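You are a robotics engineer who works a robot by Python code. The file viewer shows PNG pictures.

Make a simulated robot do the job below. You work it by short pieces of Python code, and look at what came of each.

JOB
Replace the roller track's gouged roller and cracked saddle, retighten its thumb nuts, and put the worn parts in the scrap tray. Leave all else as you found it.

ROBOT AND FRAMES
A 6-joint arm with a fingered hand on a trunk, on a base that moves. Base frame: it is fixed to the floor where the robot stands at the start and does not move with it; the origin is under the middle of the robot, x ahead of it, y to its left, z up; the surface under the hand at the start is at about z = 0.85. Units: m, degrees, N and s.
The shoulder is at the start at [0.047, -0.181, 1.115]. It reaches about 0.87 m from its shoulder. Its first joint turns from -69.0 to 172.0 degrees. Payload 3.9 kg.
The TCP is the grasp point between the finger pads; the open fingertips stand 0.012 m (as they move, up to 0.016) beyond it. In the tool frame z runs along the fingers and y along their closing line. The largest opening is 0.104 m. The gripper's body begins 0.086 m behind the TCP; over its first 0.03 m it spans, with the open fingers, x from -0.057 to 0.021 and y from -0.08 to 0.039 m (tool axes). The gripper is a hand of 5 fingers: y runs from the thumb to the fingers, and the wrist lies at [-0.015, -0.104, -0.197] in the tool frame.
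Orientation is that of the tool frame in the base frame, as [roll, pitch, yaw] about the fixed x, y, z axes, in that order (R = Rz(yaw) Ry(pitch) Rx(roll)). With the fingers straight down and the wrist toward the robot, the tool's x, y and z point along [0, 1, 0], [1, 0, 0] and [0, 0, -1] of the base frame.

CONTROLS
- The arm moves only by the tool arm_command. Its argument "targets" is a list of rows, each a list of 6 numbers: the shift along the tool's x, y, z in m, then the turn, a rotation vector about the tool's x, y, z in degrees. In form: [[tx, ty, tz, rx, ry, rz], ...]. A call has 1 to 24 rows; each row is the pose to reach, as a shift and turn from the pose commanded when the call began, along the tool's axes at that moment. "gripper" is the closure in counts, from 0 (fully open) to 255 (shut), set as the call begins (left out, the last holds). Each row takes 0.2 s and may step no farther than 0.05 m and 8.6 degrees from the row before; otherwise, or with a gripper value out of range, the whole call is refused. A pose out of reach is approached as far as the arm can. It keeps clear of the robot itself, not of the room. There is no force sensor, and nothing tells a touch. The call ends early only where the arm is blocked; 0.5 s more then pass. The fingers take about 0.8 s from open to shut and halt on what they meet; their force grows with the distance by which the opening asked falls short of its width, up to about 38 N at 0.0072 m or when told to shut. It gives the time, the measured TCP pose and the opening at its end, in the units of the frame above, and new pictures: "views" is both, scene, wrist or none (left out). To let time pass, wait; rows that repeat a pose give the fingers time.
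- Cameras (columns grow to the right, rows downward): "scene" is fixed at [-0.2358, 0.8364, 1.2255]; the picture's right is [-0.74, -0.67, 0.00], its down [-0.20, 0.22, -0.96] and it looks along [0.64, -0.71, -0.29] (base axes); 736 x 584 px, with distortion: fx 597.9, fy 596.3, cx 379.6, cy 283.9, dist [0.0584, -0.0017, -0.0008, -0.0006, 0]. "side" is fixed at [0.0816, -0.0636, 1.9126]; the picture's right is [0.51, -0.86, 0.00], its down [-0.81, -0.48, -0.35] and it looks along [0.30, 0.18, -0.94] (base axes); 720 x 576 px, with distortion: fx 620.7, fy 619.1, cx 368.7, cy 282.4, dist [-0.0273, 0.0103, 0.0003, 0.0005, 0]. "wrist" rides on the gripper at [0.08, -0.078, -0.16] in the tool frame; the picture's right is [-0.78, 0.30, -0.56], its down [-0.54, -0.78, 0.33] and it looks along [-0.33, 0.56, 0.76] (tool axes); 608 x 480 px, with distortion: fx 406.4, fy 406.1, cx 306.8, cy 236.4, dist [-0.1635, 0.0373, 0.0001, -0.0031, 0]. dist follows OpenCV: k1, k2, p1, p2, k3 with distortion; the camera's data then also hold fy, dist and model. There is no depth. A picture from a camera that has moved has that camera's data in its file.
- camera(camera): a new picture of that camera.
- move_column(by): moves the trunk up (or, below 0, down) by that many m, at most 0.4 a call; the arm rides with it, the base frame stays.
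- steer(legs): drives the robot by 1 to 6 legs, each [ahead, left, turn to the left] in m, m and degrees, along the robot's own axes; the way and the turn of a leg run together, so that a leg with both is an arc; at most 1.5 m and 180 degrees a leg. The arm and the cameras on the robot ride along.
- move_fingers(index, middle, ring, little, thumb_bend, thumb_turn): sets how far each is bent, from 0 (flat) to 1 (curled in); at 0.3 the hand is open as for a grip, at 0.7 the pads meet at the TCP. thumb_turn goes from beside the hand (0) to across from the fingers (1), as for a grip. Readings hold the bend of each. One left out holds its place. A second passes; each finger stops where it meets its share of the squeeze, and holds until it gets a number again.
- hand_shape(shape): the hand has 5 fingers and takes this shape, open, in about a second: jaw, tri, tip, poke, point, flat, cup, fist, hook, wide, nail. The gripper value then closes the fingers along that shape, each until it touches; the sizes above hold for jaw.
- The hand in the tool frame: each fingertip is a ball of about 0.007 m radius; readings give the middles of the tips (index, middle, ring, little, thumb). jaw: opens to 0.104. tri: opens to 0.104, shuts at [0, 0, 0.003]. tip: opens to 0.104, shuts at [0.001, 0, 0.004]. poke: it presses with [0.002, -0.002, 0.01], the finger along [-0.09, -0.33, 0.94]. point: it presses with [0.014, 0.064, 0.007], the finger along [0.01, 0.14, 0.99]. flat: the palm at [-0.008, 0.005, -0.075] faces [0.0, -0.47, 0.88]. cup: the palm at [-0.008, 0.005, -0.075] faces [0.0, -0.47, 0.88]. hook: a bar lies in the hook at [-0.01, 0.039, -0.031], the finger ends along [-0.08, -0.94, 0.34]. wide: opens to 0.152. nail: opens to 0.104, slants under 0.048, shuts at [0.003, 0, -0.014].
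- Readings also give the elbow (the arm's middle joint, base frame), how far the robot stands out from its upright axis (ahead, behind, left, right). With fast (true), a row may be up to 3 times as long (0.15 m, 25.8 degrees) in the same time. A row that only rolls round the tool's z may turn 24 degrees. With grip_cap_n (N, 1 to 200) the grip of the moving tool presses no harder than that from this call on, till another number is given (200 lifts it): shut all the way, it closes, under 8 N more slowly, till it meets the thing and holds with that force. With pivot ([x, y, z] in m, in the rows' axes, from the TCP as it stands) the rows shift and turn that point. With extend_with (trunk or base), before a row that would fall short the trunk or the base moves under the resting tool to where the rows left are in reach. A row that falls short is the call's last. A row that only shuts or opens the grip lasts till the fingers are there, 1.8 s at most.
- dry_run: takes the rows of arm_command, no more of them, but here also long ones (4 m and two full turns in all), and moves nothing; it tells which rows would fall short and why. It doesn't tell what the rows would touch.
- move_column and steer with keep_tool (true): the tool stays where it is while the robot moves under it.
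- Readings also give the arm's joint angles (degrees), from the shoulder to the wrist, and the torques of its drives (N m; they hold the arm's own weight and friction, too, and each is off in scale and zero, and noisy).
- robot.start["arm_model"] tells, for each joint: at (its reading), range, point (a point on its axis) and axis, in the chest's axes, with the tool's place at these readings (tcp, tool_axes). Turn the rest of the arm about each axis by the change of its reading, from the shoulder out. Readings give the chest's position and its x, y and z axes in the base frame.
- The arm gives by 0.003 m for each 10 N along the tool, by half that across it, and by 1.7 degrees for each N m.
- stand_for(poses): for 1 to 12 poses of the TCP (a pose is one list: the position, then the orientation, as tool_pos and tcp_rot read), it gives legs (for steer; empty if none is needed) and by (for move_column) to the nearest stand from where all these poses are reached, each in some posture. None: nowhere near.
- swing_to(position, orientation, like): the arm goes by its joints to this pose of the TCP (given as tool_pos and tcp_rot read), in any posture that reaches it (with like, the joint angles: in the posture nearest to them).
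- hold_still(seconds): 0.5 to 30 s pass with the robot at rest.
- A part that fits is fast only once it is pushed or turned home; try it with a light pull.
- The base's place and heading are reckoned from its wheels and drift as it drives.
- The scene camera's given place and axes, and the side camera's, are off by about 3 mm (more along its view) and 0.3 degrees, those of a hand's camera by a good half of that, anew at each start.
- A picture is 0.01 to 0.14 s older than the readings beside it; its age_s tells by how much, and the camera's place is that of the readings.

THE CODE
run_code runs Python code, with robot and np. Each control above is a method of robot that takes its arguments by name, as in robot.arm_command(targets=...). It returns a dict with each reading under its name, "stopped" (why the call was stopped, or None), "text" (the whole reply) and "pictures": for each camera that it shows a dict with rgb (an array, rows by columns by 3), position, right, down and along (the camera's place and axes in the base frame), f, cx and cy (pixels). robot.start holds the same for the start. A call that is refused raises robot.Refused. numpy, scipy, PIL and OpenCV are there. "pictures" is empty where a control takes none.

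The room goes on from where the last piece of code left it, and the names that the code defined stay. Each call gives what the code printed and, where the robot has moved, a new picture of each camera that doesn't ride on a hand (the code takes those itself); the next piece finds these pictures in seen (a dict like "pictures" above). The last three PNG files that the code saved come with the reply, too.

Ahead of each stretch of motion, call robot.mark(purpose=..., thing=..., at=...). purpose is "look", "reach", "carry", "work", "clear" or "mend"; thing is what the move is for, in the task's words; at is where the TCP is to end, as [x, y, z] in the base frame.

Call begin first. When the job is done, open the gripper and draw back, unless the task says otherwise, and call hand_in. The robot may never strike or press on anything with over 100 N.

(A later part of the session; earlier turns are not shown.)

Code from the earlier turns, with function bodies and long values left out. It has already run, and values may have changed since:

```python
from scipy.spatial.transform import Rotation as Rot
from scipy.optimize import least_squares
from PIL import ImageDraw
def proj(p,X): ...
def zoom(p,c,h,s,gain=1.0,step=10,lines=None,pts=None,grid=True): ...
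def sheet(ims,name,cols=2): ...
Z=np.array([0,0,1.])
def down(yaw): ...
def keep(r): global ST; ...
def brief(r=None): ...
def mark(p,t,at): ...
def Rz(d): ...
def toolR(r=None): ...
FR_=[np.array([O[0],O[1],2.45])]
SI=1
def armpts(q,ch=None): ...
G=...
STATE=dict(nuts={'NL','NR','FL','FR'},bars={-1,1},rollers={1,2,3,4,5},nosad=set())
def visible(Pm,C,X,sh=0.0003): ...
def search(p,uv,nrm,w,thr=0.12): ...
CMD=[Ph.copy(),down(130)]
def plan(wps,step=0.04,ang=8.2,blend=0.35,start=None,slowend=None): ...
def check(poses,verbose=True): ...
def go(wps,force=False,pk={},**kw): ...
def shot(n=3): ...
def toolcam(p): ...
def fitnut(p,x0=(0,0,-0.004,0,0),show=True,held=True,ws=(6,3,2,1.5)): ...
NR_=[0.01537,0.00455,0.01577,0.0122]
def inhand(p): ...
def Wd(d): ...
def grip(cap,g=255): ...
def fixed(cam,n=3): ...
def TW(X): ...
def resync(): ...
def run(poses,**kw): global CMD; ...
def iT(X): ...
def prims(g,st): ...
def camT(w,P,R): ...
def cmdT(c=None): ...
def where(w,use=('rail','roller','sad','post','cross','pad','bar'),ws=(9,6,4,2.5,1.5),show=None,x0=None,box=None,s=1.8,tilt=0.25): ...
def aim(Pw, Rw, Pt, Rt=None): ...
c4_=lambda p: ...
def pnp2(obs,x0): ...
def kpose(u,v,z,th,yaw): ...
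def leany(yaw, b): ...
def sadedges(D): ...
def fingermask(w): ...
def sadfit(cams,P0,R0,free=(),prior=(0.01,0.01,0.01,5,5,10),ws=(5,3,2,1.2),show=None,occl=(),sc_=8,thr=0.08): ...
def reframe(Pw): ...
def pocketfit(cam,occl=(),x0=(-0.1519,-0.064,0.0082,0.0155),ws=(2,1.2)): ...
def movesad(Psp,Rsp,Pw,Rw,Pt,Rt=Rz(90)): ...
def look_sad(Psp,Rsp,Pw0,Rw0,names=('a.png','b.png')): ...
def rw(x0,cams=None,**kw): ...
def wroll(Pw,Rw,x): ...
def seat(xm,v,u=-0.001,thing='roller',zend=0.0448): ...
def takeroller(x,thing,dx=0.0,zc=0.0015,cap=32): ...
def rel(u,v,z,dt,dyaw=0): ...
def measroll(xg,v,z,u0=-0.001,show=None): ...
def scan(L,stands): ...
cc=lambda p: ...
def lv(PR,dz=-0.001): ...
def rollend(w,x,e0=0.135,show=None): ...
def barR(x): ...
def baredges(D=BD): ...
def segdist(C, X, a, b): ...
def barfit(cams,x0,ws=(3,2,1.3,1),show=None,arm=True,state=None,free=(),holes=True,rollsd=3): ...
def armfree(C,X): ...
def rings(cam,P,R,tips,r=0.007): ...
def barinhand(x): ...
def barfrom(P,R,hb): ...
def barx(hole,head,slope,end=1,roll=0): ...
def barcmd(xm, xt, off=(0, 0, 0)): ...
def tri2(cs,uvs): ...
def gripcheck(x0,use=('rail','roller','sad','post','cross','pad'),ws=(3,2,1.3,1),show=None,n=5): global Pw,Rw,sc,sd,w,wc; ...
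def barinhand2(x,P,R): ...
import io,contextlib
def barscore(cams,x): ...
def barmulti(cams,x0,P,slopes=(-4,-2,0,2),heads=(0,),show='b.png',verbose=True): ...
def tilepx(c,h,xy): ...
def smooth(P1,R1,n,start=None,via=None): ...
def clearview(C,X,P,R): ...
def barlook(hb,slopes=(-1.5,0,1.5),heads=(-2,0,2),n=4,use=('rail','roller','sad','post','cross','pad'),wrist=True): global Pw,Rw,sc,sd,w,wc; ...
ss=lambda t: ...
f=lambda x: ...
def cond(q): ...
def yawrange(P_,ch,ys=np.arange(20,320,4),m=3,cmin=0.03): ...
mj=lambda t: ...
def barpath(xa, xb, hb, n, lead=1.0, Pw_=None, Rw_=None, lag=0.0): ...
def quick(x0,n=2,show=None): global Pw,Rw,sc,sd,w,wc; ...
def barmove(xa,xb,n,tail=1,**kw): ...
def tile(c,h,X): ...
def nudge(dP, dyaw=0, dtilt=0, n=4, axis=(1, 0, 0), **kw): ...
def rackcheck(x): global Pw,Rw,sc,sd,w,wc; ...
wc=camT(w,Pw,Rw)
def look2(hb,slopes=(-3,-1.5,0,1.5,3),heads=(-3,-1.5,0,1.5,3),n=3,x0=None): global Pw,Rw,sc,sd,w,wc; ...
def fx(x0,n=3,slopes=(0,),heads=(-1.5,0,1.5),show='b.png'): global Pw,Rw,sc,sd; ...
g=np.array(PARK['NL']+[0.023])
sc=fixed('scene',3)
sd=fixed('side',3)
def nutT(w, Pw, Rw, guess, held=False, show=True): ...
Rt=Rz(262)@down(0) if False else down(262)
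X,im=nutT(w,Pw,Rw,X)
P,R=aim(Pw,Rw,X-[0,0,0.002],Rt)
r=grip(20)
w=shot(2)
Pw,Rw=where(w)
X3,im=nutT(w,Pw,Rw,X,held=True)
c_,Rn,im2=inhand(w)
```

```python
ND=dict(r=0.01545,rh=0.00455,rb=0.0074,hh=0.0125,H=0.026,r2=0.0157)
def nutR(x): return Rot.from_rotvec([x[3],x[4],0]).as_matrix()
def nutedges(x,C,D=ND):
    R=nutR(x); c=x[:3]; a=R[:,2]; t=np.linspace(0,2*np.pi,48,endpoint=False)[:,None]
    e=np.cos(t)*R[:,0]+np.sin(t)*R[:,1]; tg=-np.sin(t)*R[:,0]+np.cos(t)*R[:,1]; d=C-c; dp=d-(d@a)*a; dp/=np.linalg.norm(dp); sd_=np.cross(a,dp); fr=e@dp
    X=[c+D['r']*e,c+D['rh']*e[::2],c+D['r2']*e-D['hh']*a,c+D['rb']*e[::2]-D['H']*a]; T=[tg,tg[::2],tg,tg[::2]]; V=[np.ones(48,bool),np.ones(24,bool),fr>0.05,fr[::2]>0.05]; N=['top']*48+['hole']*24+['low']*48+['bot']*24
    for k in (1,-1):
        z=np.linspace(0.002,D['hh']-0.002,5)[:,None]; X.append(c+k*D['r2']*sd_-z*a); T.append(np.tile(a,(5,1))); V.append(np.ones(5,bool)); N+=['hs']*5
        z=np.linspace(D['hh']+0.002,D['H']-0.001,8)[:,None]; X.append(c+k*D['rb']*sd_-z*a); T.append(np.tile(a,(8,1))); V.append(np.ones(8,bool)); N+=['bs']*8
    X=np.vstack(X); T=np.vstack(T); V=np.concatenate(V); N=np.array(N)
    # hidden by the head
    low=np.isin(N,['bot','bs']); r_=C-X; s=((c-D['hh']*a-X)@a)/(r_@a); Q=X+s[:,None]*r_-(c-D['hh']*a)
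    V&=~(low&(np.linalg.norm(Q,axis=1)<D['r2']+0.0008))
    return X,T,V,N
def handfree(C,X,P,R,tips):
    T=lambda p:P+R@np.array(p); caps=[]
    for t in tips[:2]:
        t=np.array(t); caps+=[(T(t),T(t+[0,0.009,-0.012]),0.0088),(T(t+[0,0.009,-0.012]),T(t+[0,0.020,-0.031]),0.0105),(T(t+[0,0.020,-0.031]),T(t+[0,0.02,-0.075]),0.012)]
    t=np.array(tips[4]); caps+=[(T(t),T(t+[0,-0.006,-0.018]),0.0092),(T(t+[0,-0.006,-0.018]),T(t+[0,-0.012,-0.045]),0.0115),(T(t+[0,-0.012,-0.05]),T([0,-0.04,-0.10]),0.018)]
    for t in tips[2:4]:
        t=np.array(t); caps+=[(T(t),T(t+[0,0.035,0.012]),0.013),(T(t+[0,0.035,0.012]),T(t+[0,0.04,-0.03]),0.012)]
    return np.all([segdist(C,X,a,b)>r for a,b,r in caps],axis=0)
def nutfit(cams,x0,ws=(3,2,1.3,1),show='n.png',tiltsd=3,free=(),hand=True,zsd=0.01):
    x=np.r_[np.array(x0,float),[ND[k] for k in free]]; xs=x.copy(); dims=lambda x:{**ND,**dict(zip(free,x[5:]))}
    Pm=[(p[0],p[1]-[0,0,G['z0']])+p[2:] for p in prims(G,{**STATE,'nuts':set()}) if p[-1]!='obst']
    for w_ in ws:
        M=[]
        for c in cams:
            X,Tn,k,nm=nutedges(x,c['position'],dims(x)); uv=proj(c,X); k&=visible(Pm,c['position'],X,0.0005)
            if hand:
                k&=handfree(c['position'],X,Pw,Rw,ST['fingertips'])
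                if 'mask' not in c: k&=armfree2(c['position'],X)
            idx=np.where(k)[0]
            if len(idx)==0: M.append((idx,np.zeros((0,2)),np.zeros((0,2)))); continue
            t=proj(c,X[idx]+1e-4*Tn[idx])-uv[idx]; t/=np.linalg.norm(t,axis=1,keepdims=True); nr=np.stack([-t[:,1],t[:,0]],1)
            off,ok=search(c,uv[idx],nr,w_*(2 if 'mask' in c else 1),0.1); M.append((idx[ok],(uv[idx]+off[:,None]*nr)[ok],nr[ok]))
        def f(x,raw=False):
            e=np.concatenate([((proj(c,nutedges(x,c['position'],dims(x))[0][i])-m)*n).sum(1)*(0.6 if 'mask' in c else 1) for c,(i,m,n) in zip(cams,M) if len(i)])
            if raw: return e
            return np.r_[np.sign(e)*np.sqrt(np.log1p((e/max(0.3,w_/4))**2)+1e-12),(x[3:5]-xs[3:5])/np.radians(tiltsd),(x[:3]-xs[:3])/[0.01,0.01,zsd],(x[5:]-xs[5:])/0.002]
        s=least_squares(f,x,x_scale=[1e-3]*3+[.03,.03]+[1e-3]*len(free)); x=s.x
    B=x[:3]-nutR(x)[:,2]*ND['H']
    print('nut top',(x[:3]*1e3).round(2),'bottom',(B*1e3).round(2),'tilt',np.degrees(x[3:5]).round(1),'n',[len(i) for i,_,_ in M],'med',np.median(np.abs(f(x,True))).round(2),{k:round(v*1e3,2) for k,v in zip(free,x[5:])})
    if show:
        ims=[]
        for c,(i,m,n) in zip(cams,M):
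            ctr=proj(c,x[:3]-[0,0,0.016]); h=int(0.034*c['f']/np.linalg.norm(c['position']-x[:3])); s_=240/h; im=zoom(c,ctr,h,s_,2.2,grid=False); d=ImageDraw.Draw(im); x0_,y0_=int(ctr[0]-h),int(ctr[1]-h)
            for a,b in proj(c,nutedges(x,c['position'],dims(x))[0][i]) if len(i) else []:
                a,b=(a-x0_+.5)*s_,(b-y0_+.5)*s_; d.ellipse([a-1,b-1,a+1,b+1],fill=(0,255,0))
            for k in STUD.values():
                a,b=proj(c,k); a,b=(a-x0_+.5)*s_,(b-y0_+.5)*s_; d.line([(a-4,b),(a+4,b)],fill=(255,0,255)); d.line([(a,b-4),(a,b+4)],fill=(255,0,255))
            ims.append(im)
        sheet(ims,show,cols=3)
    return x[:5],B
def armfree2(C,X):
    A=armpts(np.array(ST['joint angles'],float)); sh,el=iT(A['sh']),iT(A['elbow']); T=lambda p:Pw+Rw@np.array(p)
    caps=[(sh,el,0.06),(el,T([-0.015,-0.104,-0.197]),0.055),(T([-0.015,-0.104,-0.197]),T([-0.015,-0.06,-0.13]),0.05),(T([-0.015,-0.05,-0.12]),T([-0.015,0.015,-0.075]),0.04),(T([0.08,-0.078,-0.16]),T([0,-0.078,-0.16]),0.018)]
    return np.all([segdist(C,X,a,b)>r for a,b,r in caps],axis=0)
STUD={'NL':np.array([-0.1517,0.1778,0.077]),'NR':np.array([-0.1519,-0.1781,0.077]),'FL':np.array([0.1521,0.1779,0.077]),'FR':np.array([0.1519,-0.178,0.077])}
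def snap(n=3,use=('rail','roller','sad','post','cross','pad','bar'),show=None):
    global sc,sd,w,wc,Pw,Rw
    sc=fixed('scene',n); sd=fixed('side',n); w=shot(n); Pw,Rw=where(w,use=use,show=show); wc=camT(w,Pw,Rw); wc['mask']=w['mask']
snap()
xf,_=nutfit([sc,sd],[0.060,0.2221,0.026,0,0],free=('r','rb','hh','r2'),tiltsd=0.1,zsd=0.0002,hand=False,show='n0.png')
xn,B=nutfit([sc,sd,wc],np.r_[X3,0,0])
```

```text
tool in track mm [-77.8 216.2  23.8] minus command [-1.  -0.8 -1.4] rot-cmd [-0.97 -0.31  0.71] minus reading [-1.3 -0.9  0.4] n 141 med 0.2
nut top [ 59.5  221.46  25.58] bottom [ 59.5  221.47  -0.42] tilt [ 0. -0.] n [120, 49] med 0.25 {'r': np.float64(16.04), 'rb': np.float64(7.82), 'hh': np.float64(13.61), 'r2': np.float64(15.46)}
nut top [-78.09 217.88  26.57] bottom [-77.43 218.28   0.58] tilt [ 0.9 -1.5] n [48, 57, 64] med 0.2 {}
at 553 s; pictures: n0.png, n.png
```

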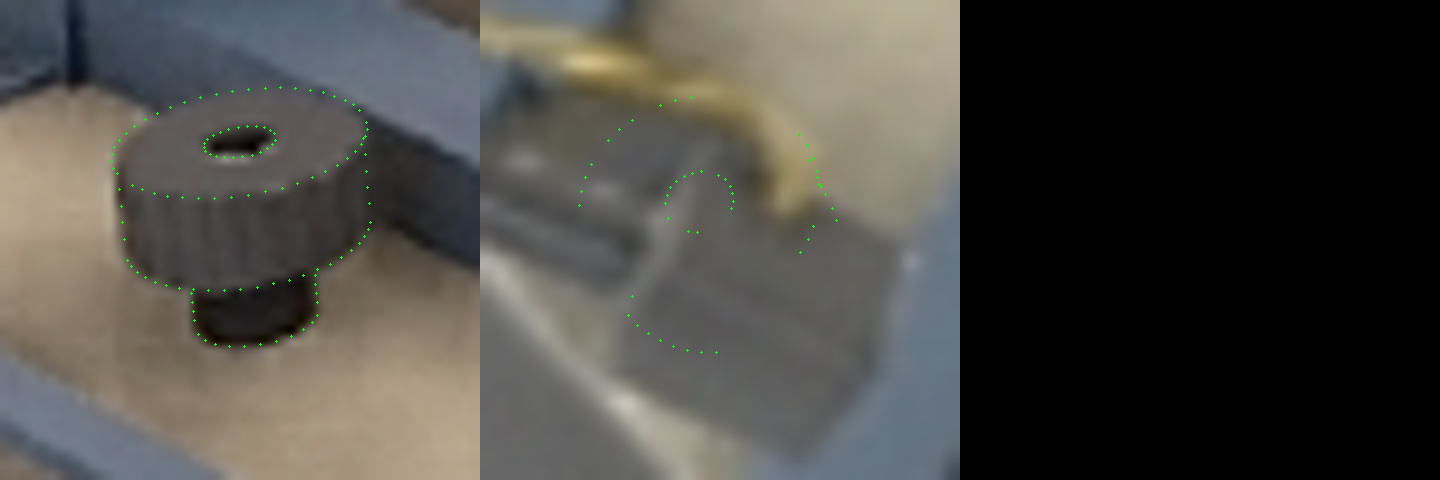

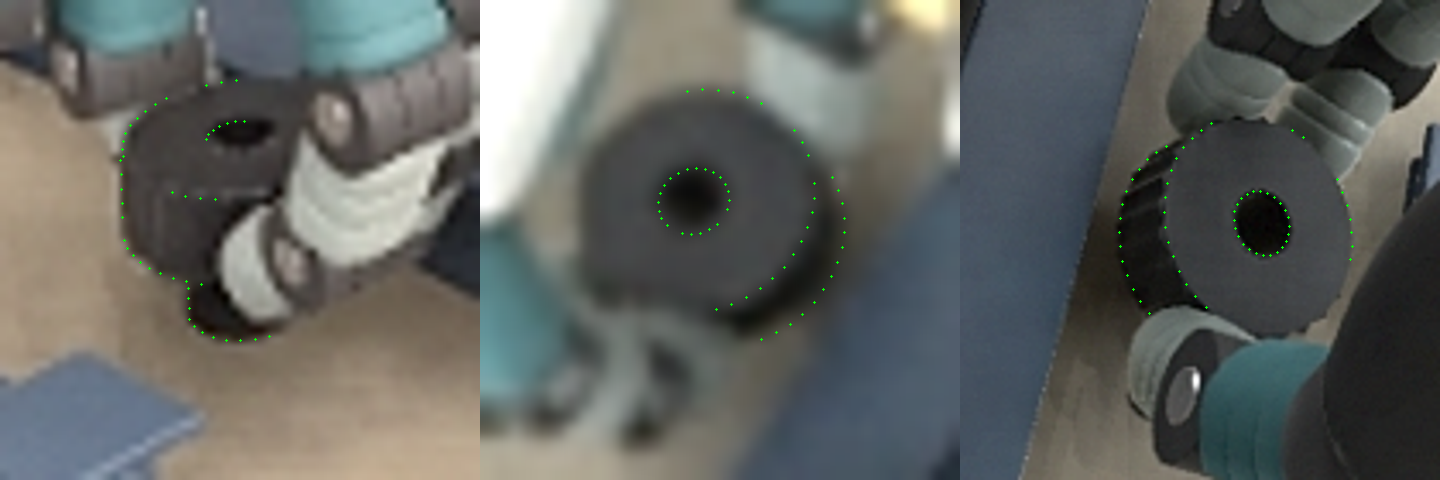

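```python
ND.update(rb=0.0077,hh=0.0131)
def nutinhand(x): return Rw.T@(x[:3]-Pw), Rw.T@nutR(x)[:,2]
def nutaim(x,Bt,yaw=None,level=0.6):
    # command that puts the held nut's bottom at Bt, its axis (mostly) upright
    c_,a_=nutinhand(x); R=Rw if yaw is None else Rz(yaw-np.degrees(np.arctan2(Rw[1,0],Rw[0,0])))@Rw
    a=R@a_; R=Rot.from_rotvec(np.cross(a,Z)*level).as_matrix()@R
    return aim(Pw,Rw,np.asarray(Bt)-R@(c_-a_*ND['H']),R)
def nutnow(ih,**kw):
    a=Rw@ih[1]; return nutfit([sc,sd,wc],np.r_[Pw+Rw@ih[0],-a[1],a[0]],**kw)
ih=nutinhand(xn); print(ih)
P,R=nutaim(xn,STUD['NL']+[0,0,0.005],yaw=265)
mark('carry','near left thumb nut',P-[0,0,0.013])
ps=plan([(CMD[0]+Wd([-0.006,0,0.082]),CMD[1]),(P+[0,0,0.008],R),(P,R,0.008)],step=0.035); assert check(ps)>0
r=run(ps); brief(r); snap(); xn,B=nutnow(ih); print((B-STUD['NL'])*1e3)
```

```text
(array([-0.0017,  0.0005, -0.0028]), array([ 0.0225,  0.0201, -0.9995]))
rows 7 min margin 6.9 at 4 max dq 10.0 lowest elbow [-0.1121 -0.1188  1.0786]
t 554.7 stop None pos [0.188, 0.4273, 0.9543] rot [179.4, -0.7, -91.9] w 0.0232 
  q [29.0, 29.6, 0.0, 87.5, 68.9, -109.0, -69.9] tq [9.83, 5.31, -0.67, 6.01, 0.0, 0.33, 0.22] base [-0.0941, -0.0556, 93.3] chest [-0.0871, -0.0852, 1.3151]
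tool in track mm [-151.3  172.9  105.7] minus command [-0.7 -3.8 -1. ] rot-cmd [-0.87 -0.2   0.31] minus reading [-0.7 -0.6  1.4] n 193 med 0.45
nut top [-151.27  174.46  109.08] bottom [-151.79  175.1    83.09] tilt [1.4 1.1] n [71, 45, 60] med 0.23 {}
[-0.0894 -2.6972  6.0938]
at 555 s; pictures: scene, side, n.png
```

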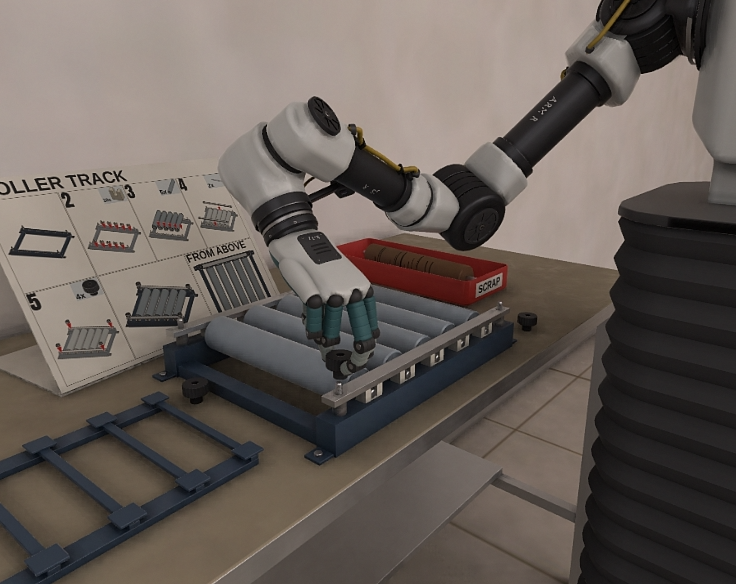

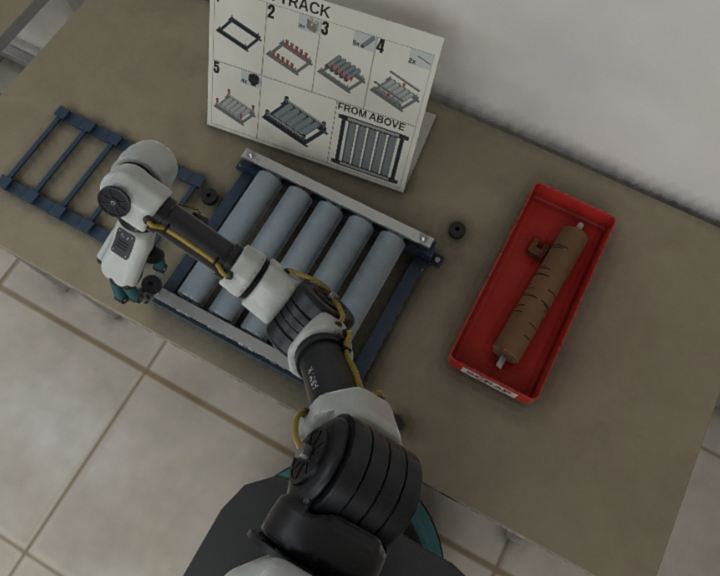

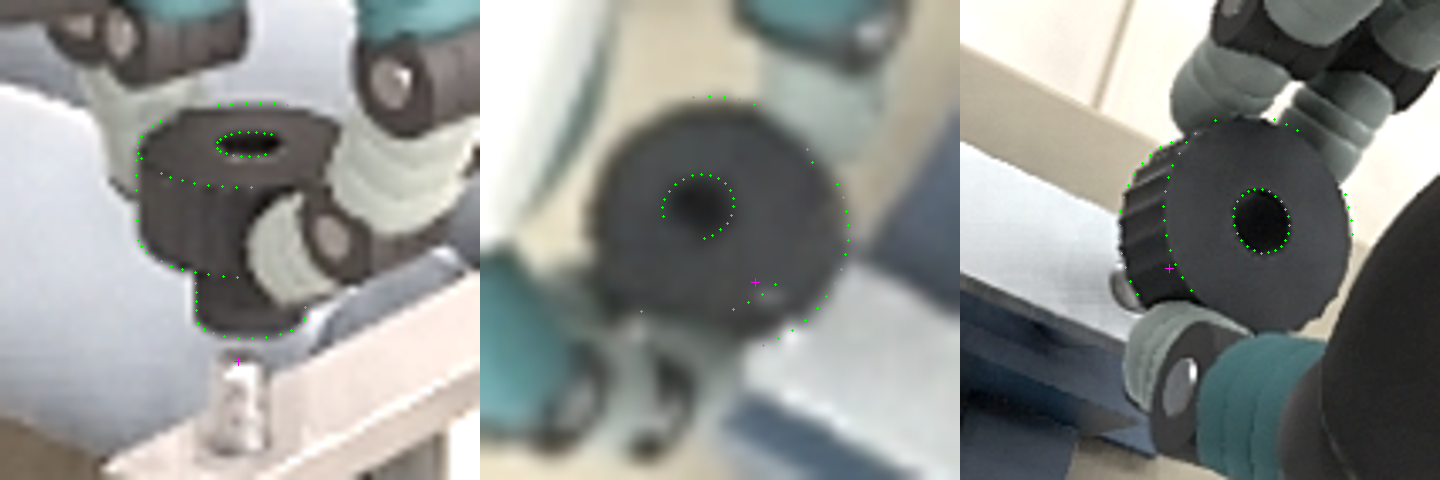

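```python
ih=nutinhand(xn)
P,R=nutaim(xn,STUD['NL']+[0,-0.0002,0.002],level=0.5)
r=run(smooth(P,R,4)); snap(); xn,B=nutnow(ih); print((B-STUD['NL'])*1e3)
```

```text
tool in track mm [-151.2  176.9  102.6] minus command [-0.4 -2.6  0. ] rot-cmd [-0.79  0.1   0.47] minus reading [-1.  -1.9  1. ] n 203 med 0.49
nut top [-151.42  178.8   105.21] bottom [-151.92  179.07   79.21] tilt [0.6 1.1] n [67, 45, 60] med 0.21 {}
[-0.2224  1.2695  2.2128]
at 556 s; pictures: scene, side, n.png
```

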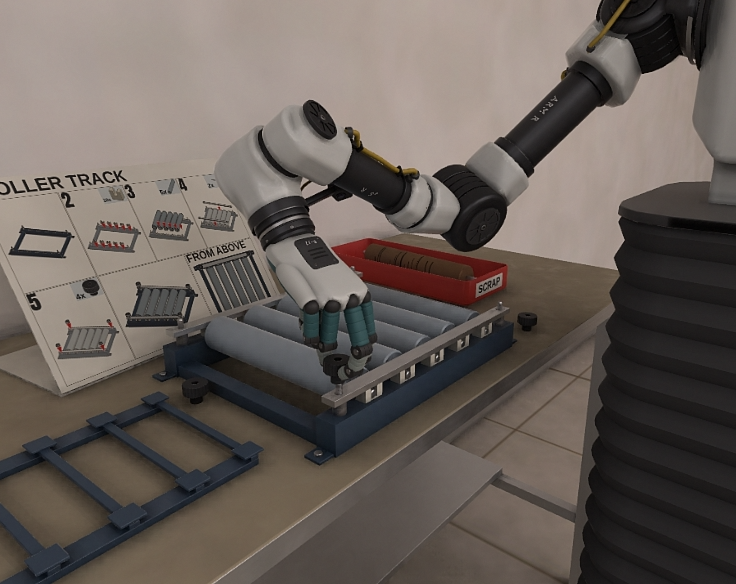

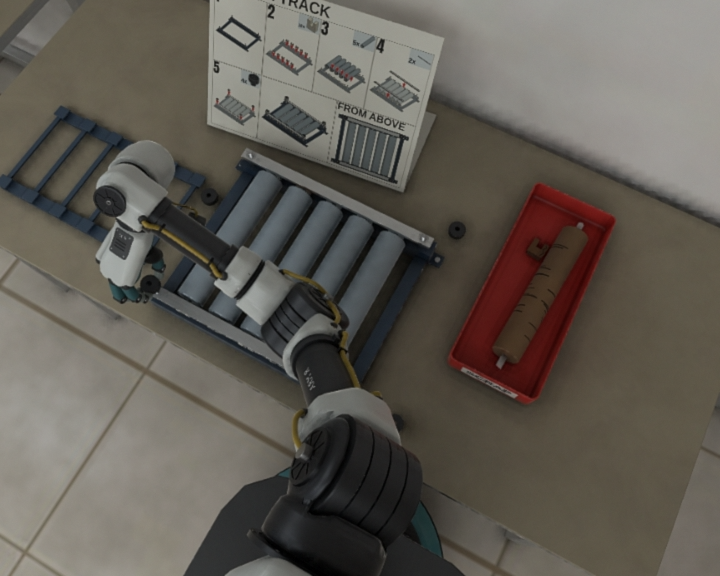

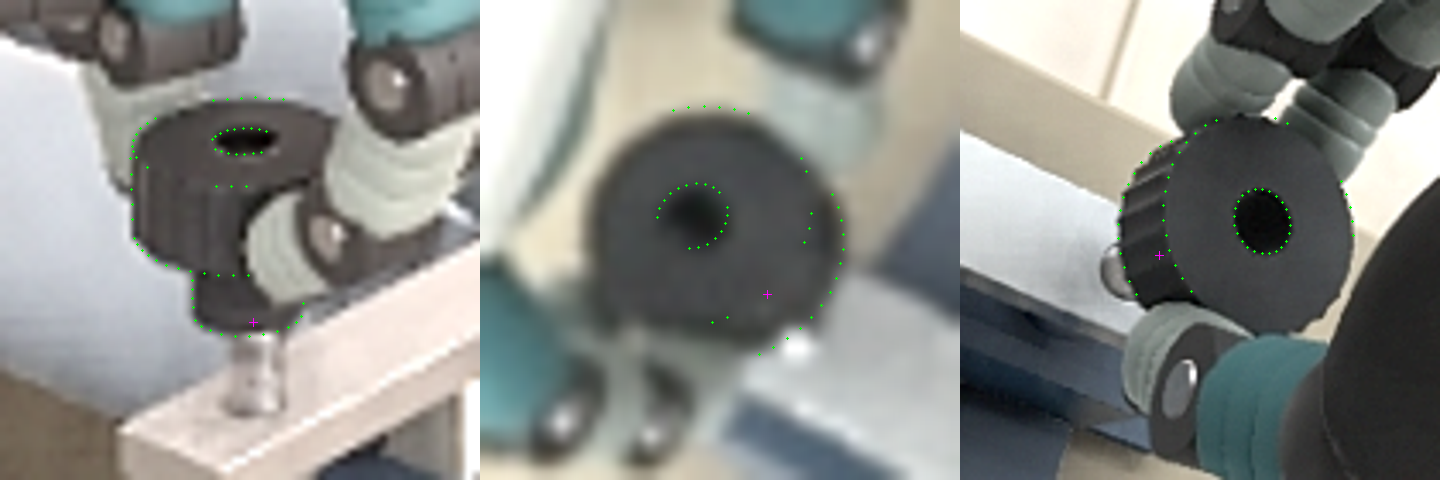

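```python
mark('work','near left thumb nut',CMD[0]-[0,0,0.011])
ih=nutinhand(xn)
ps=[(CMD[0]+Wd(np.array(d)*1e-3),CMD[1]) for d in ((0.1,-0.7,-0.5),(0.1,-0.8,-1.5),(0.1,-0.8,-3),(0.1,-0.8,-4.5),(0.1,-0.8,-6))]
r=run(ps); brief(r); snap(); xn,B=nutnow(ih); print((B-STUD['NL'])*1e3)
```

```text
t 557.9 stop None pos [0.1879, 0.4323, 0.9457] rot [179.7, -1.1, -91.9] w 0.0233 
  q [30.0, 28.0, 0.0, 84.4, 66.3, -108.9, -71.9] tq [11.18, 5.1, -0.43, 6.4, -0.01, 0.56, 0.16] base [-0.0941, -0.0556, 93.3] chest [-0.0873, -0.0862, 1.3151]
tool in track mm [-151.7  177.4   95.9] minus command [-1.1 -1.3 -0.7] rot-cmd [-0.88  0.01  0.43] minus reading [-1.3 -1.2  0.2] n 186 med 0.52
nut top [-151.94  179.89   98.53] bottom [-152.6   178.76   72.57] tilt [-2.5  1.5] n [69, 44, 58] med 0.25 {}
[-0.9013  0.9563 -4.4327]
at 558 s; pictures: scene, side, n.png
```

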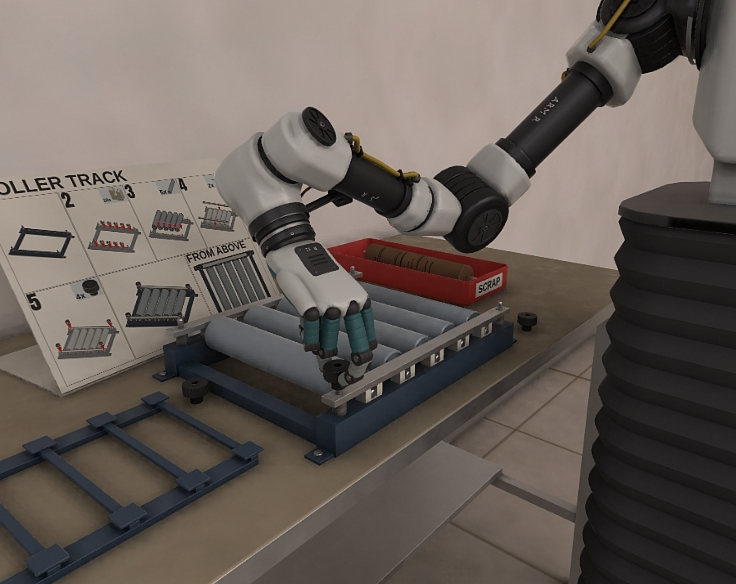

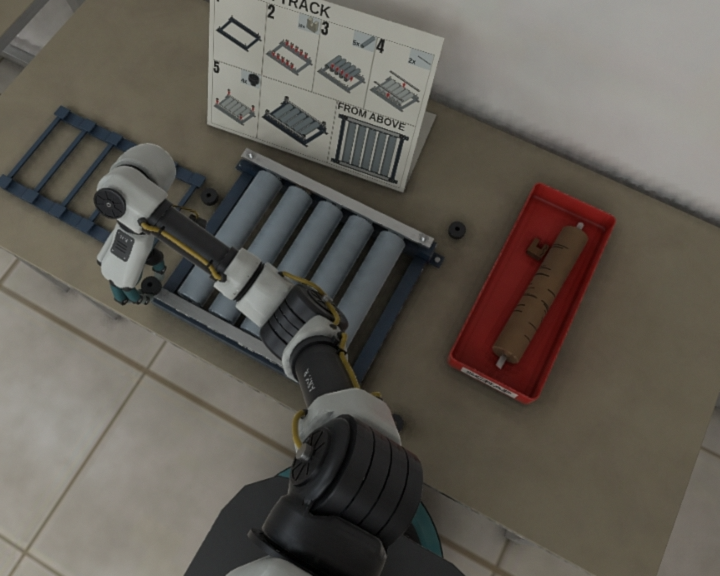

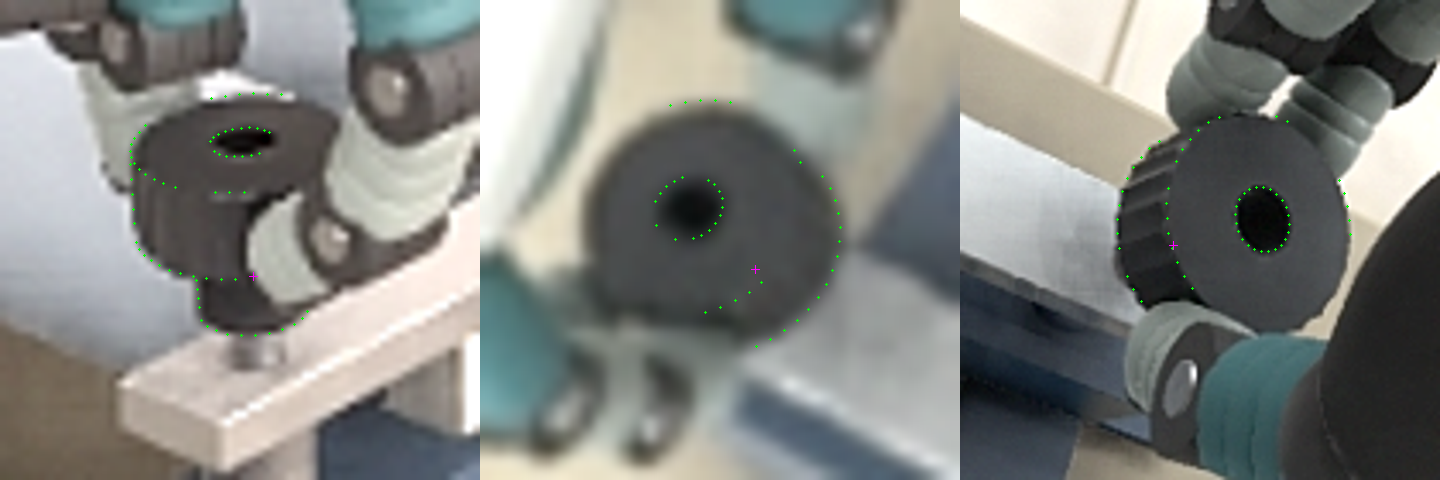

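```python
ps=[(CMD[0]+Wd(np.array(d)*1e-3),CMD[1]) for d in ((0.4,-1.0,-1),(0.5,-1.3,-2.5),(0.5,-1.3,-4),(0.5,-1.3,-5.5))]
r=run(ps); brief(r); snap(); xn,B=nutnow(ih); print((B-STUD['NL'])*1e3, nutinhand(xn))
```

```text
t 559.3 stop None pos [0.1889, 0.4306, 0.9412] rot [-179.8, -1.2, -91.8] w 0.023 
  q [29.5, 28.0, 0.0, 84.4, 65.8, -108.7, -72.4] tq [9.59, 5.47, -0.6, 5.68, -0.4, 0.08, 0.16] base [-0.0941, -0.0556, 93.3] chest [-0.0886, -0.0851, 1.3151]
tool in track mm [-151.2  176.2   91.7] minus command [-1.  -1.3  0.6] rot-cmd [-0.88 -0.36  0.53] minus reading [-1.6 -0.6  0.5] n 201 med 0.48
nut top [-152.06  178.4    94.47] bottom [-152.32  177.96   68.47] tilt [-1.   0.6] n [65, 48, 59] med 0.22 {}
[-0.6192  0.1615 -8.5287] (array([-0.0021,  0.0011, -0.0028]), array([ 0.0074, -0.0088, -0.9999]))
at 559 s; pictures: scene, side, n.png
```

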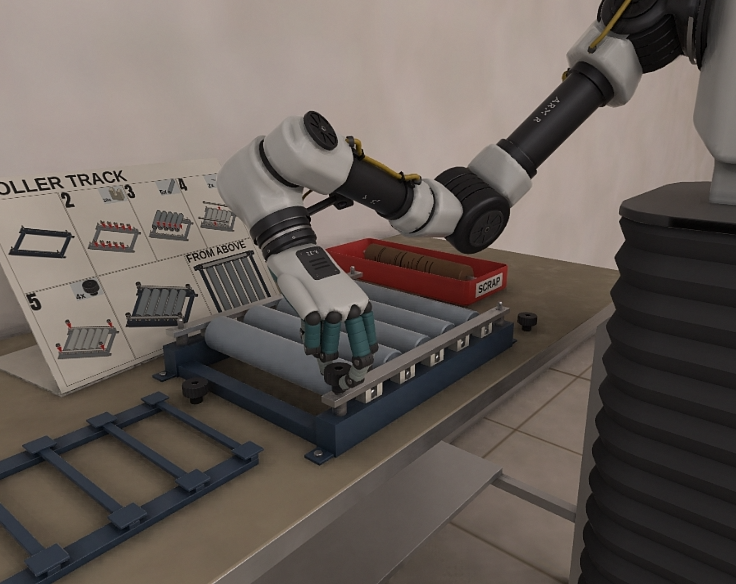

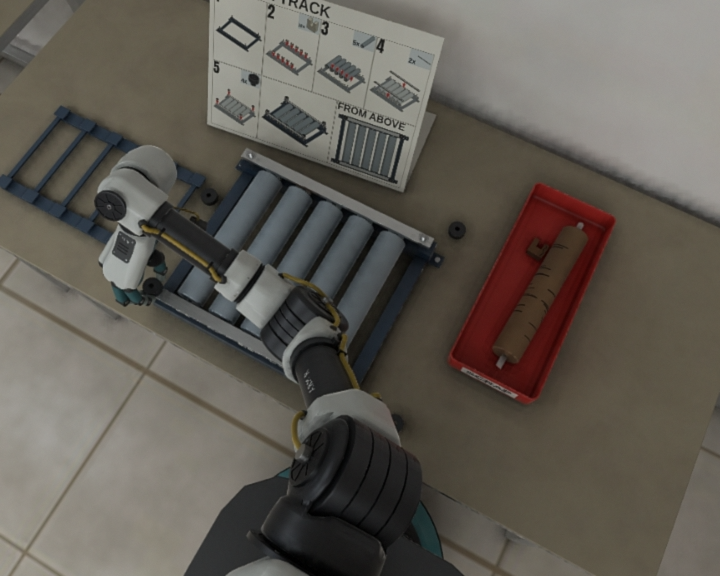

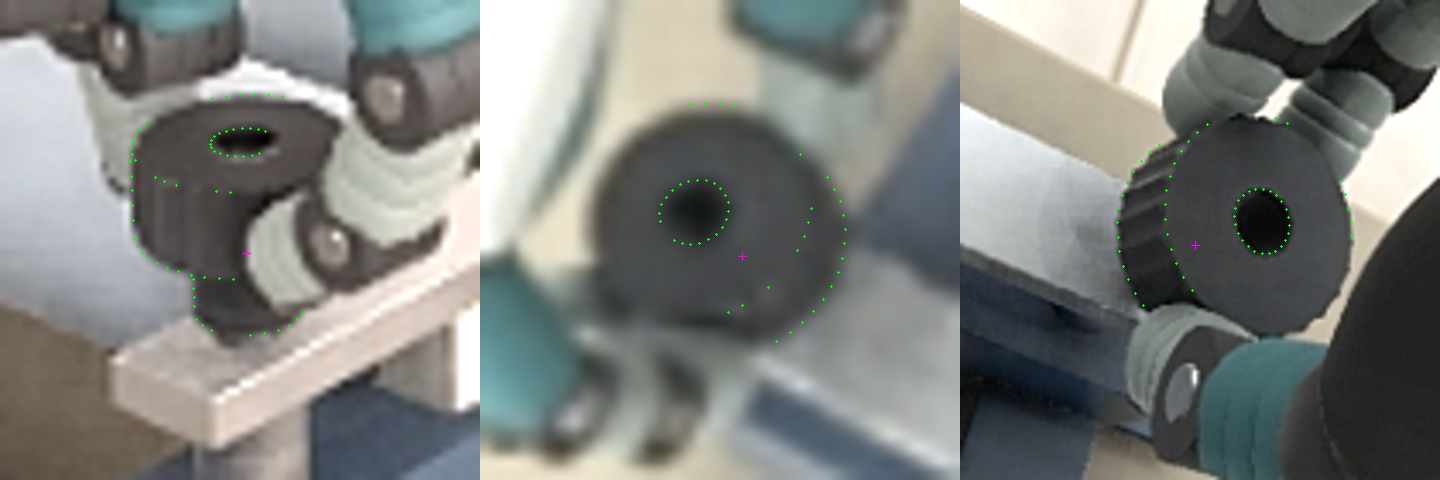

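```python
def turnrows(d,dz,c=(0,0,0),lead=(),rate=22,dP=(0,0,0),start=None):
    P0,R0=start or CMD; rest=abs(d)-sum(lead)-16; n=int(np.ceil(rest/rate)); a=np.cumsum(np.r_[lead,8,[rest/n]*n,8])*np.sign(d)
    piv=P0+R0@np.array([c[0],c[1],0]); return [(piv+Rz(x)@(P0-piv)+(np.array([0,0,dz])+np.asarray(dP))*x/a[-1],Rz(x)@R0) for x in a]
ih=nutinhand(xn)
ps=turnrows(-180,-0.0007,ih[0]*0.8); assert check(ps)>0
r=run(ps); brief(r); snap(); xn,B=nutfit([sc,sd,wc],np.r_[STUD['NL'][:2],0.094,0,0]); print(nutinhand(xn),np.array(ST['fingertips'])[[0,1,4]]*1e3)
```

```text
rows 10 min margin 7.2 at 9 max dq 21.0 lowest elbow [-0.2331 -0.1963  0.9985]
t 561.8 stop None pos [0.1889, 0.434, 0.9406] rot [179.1, 0.0, 88.3] w 0.0219 
  q [26.5, -4.1, 0.0, 82.1, -44.0, -107.7, 83.0] tq [9.88, -0.03, -0.29, 5.82, -0.95, 0.15, 0.24] base [-0.0941, -0.0557, 93.3] chest [-0.0892, -0.0872, 1.3145]
tool in track mm [-151.5  179.8   90.9] minus command [ 0.1 -1.1  0.5] rot-cmd [-0.54 -0.12  0.66] minus reading [-2.1 -0.4  0.3] n 533 med 0.26
nut top [-151.2   177.27   93.55] bottom [-151.8   177.83   67.56] tilt [1.2 1.3] n [56, 10, 56] med 0.19 {}
(array([-0.0025,  0.0005, -0.0026]), array([-0.018 ,  0.0353, -0.9992])) [[  9.   16.8   3.6]
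 [ -8.9  19.3   2.3]
 [  0.8 -20.1   2.2]]
at 562 s; pictures: scene, side, n.png
```

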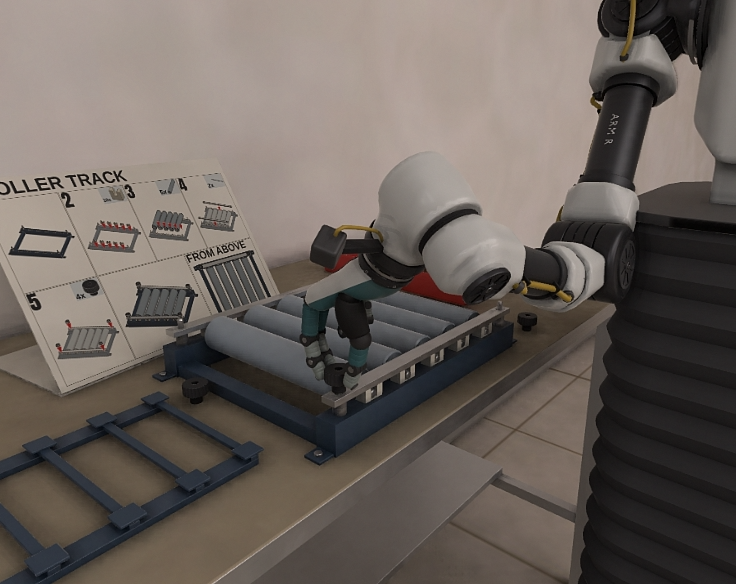

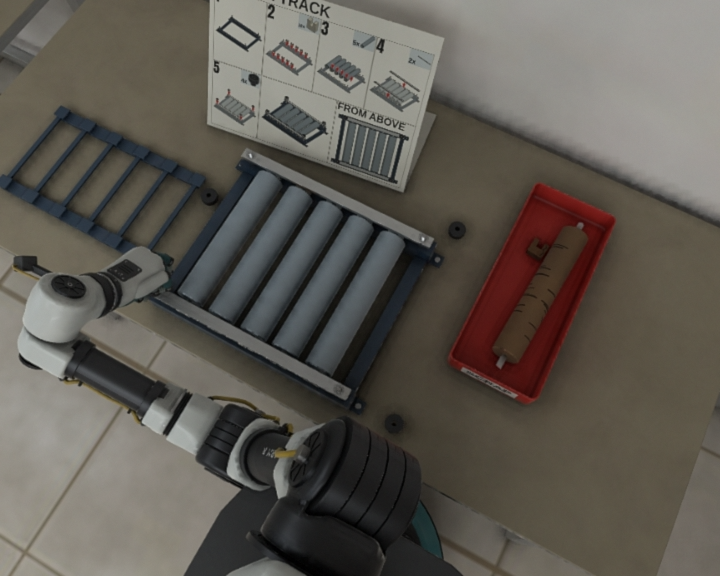

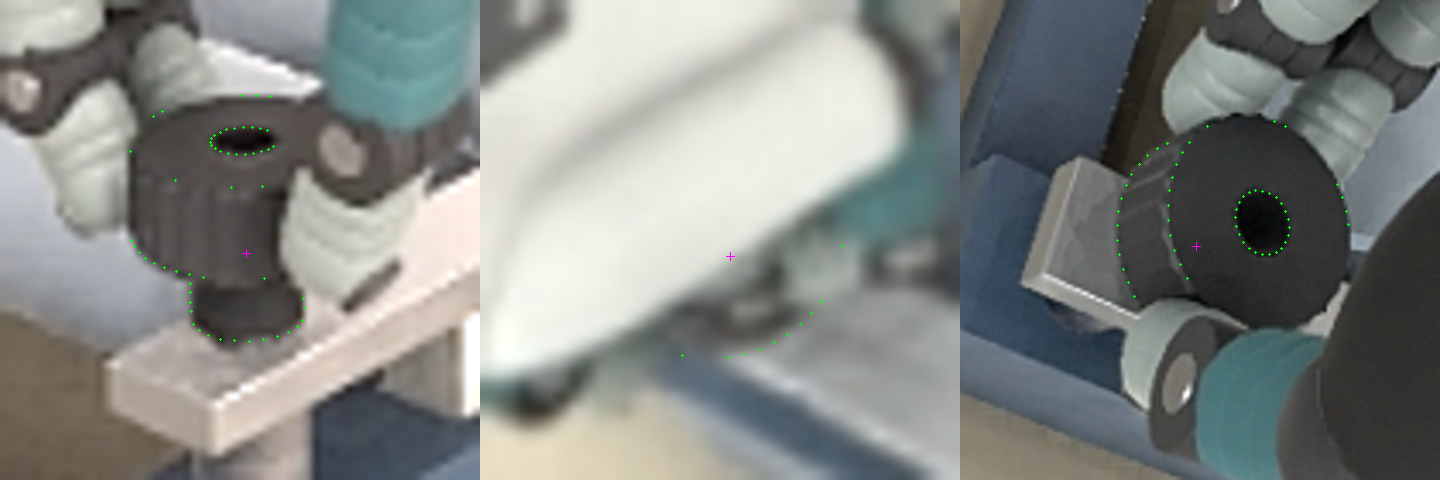

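```python
RC=Rot.from_rotvec([0.6,0.15,0],degrees=True).as_matrix()
def npose(k,yaw,ztop,off,c=(-0.001,0.0003)):
    R=down(yaw); return TW(np.r_[STUD[k][:2]+off,ztop-0.003]-R@np.array([c[0],c[1],0])),Rz(FR_[SI][2])@RC@R
def cyc_back(k,y0,y1,ztop,off,g=140):
    rest=y1-y0-1.3-16; n=int(np.ceil(rest/23.5)); a=y0+np.cumsum(np.r_[0.3,1.0,8,[rest/n]*n,8])
    P0,R0=npose(k,y0,ztop,off); dP=CMD[0]-P0; dR=Rot.from_matrix(CMD[1]@R0.T).as_rotvec(); ps=[]
    for i,y in enumerate(a):
        s=1-np.clip((i-1)/3,0,1); P,R=npose(k,y,ztop,off); ps.append((P+dP*s,Rot.from_rotvec(dR*s).as_matrix()@R))
    assert check(ps,False)>0; return run(ps,gripper=g)
def cyc_turn(k,y1,y0,ztop,off,cap=20,rate=22,lead=(0.3,0.5,1.0),pitch=0.00122):
    rest=y1-y0-sum(lead)-16; n=int(np.ceil(rest/rate)); a=np.cumsum(np.r_[lead,8,[rest/n]*n,8])
    ps=[npose(k,y1-x,ztop-pitch*x/360,off) for x in a]; assert check(ps,False)>0; return run(ps,gripper=255,grip_cap_n=cap)
def nutz(k,z0,show='n.png',n=3):
    with contextlib.redirect_stdout(io.StringIO()):
        snap(n); x,B=nutfit([sc,sd,wc],np.r_[STUD[k][:2],z0,0,0],tiltsd=0.3,show=show)
    yl=np.degrees(np.arctan2(toolR()[1,0],toolR()[0,0])-np.arctan2(CMD[1][1,0],CMD[1][0,0])); yl=(yl+180)%360-180
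    print('t',ST['clock'],'nut top',(x[:3]*1e3).round(2),'in tool',(nutinhand(x)[0]*1e3).round(1),'tool-cmd',((Pw-cmdT()[0])*1e3).round(1),'yaw lag',round(yl,2),'tq',ST['joint torques'][4:],'w',ST['grip_width'],'tips x',np.array(ST['fingertips'])[[0,1,4],0]*1e3); return x[2]
off=np.array([0.0005,0.0012]); zt=0.0936
mark('work','near left thumb nut',npose('NL',85,0.0903,off)[0])
for i in range(2):
    cyc_back('NL',85,265,zt,off); z1=nutz('NL',zt,show='n0.png'); cyc_turn('NL',265,85,zt,off); zt=nutz('NL',zt-0.0006)
```

```text
t 564.5 nut top [-151.92  178.27   93.94] in tool [-1.9  0.1 -4.5] tool-cmd [-1.  -1.7 -1.2] yaw lag 0.7 tq [-0.16, 0.14, 0.21] w 0.047 tips x [ 9.5 -9.  -0.9]
t 567.4 nut top [-151.72  177.65   92.96] in tool [-1.2  0.8 -5.5] tool-cmd [-1.  -1.1 -2.6] yaw lag 0.5 tq [-1.11, 0.07, 0.23] w 0.0221 tips x [  9.4 -10.3  -0.8]
t 570.2 nut top [-151.97  178.37   93.15] in tool [-2.5  0.3 -3.6] tool-cmd [-0.9 -2.1 -0.4] yaw lag 0.9 tq [-0.19, 0.16, 0.15] w 0.0476 tips x [ 9.  -8.4  0.2]
t 573.2 nut top [-151.73  177.66   92.5 ] in tool [-1.  -0.1 -5.5] tool-cmd [-0.1 -1.4 -2.4] yaw lag 0.4 tq [-0.98, 0.05, 0.21] w 0.022 tips x [ 8.8 -8.7 -1.2]
at 573 s; pictures: scene, side, n0.png, n.png
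```

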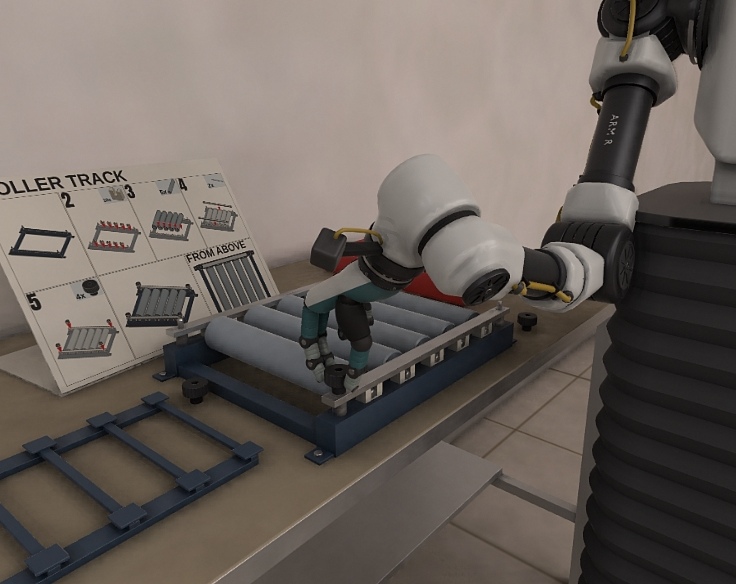

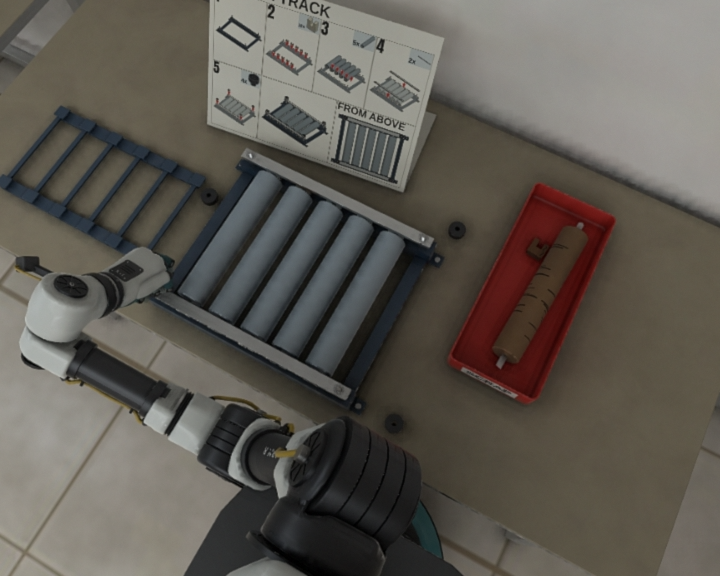

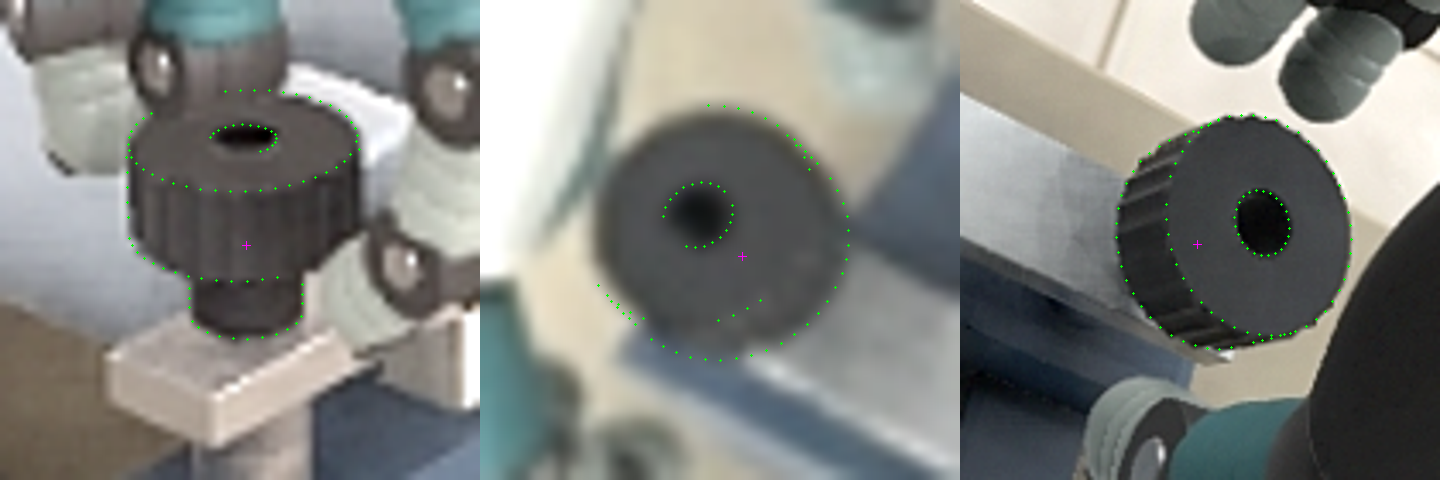

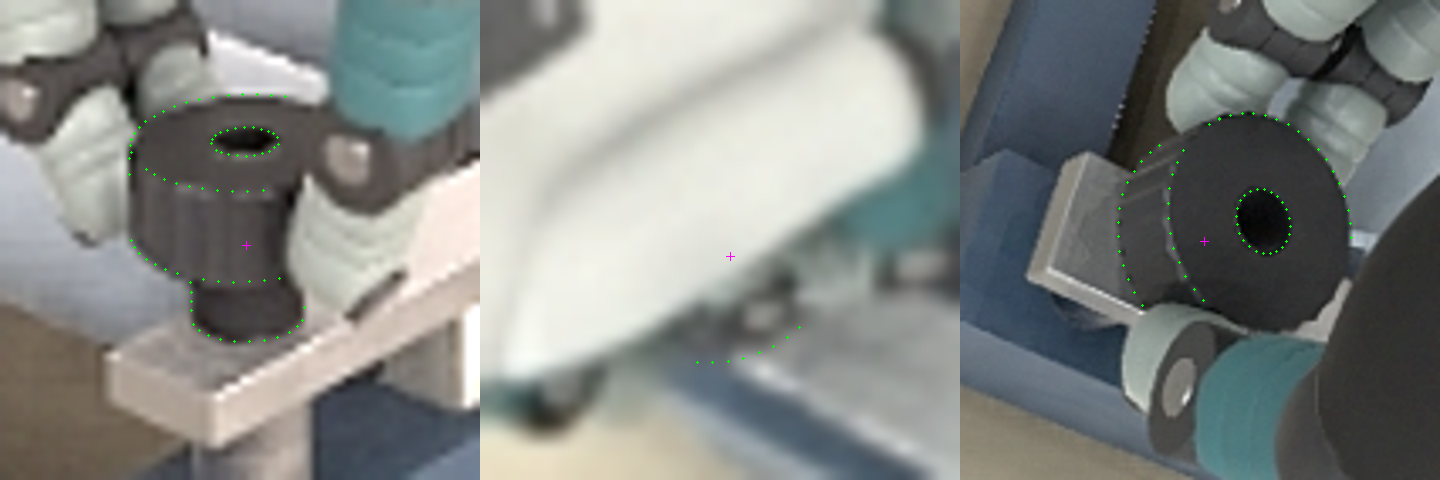

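```python
import inspect
mark('work','near left thumb nut',npose('NL',85,zt,off)[0])
cyc_back('NL',85,265,zt,off); cyc_turn('NL',265,85,zt,off,cap=20); zt=nutz('NL',zt-0.0006)
```

```text
t 579.1 nut top [-151.34  177.14   91.36] in tool [-3.8  0.5 -4.2] tool-cmd [-0.1  1.  -1.7] yaw lag 0.7 tq [-1.34, -1.23, 0.08] w 0.0221 tips x [ 8.4 -9.9  0.2]
at 579 s; pictures: scene, side, n.png
```

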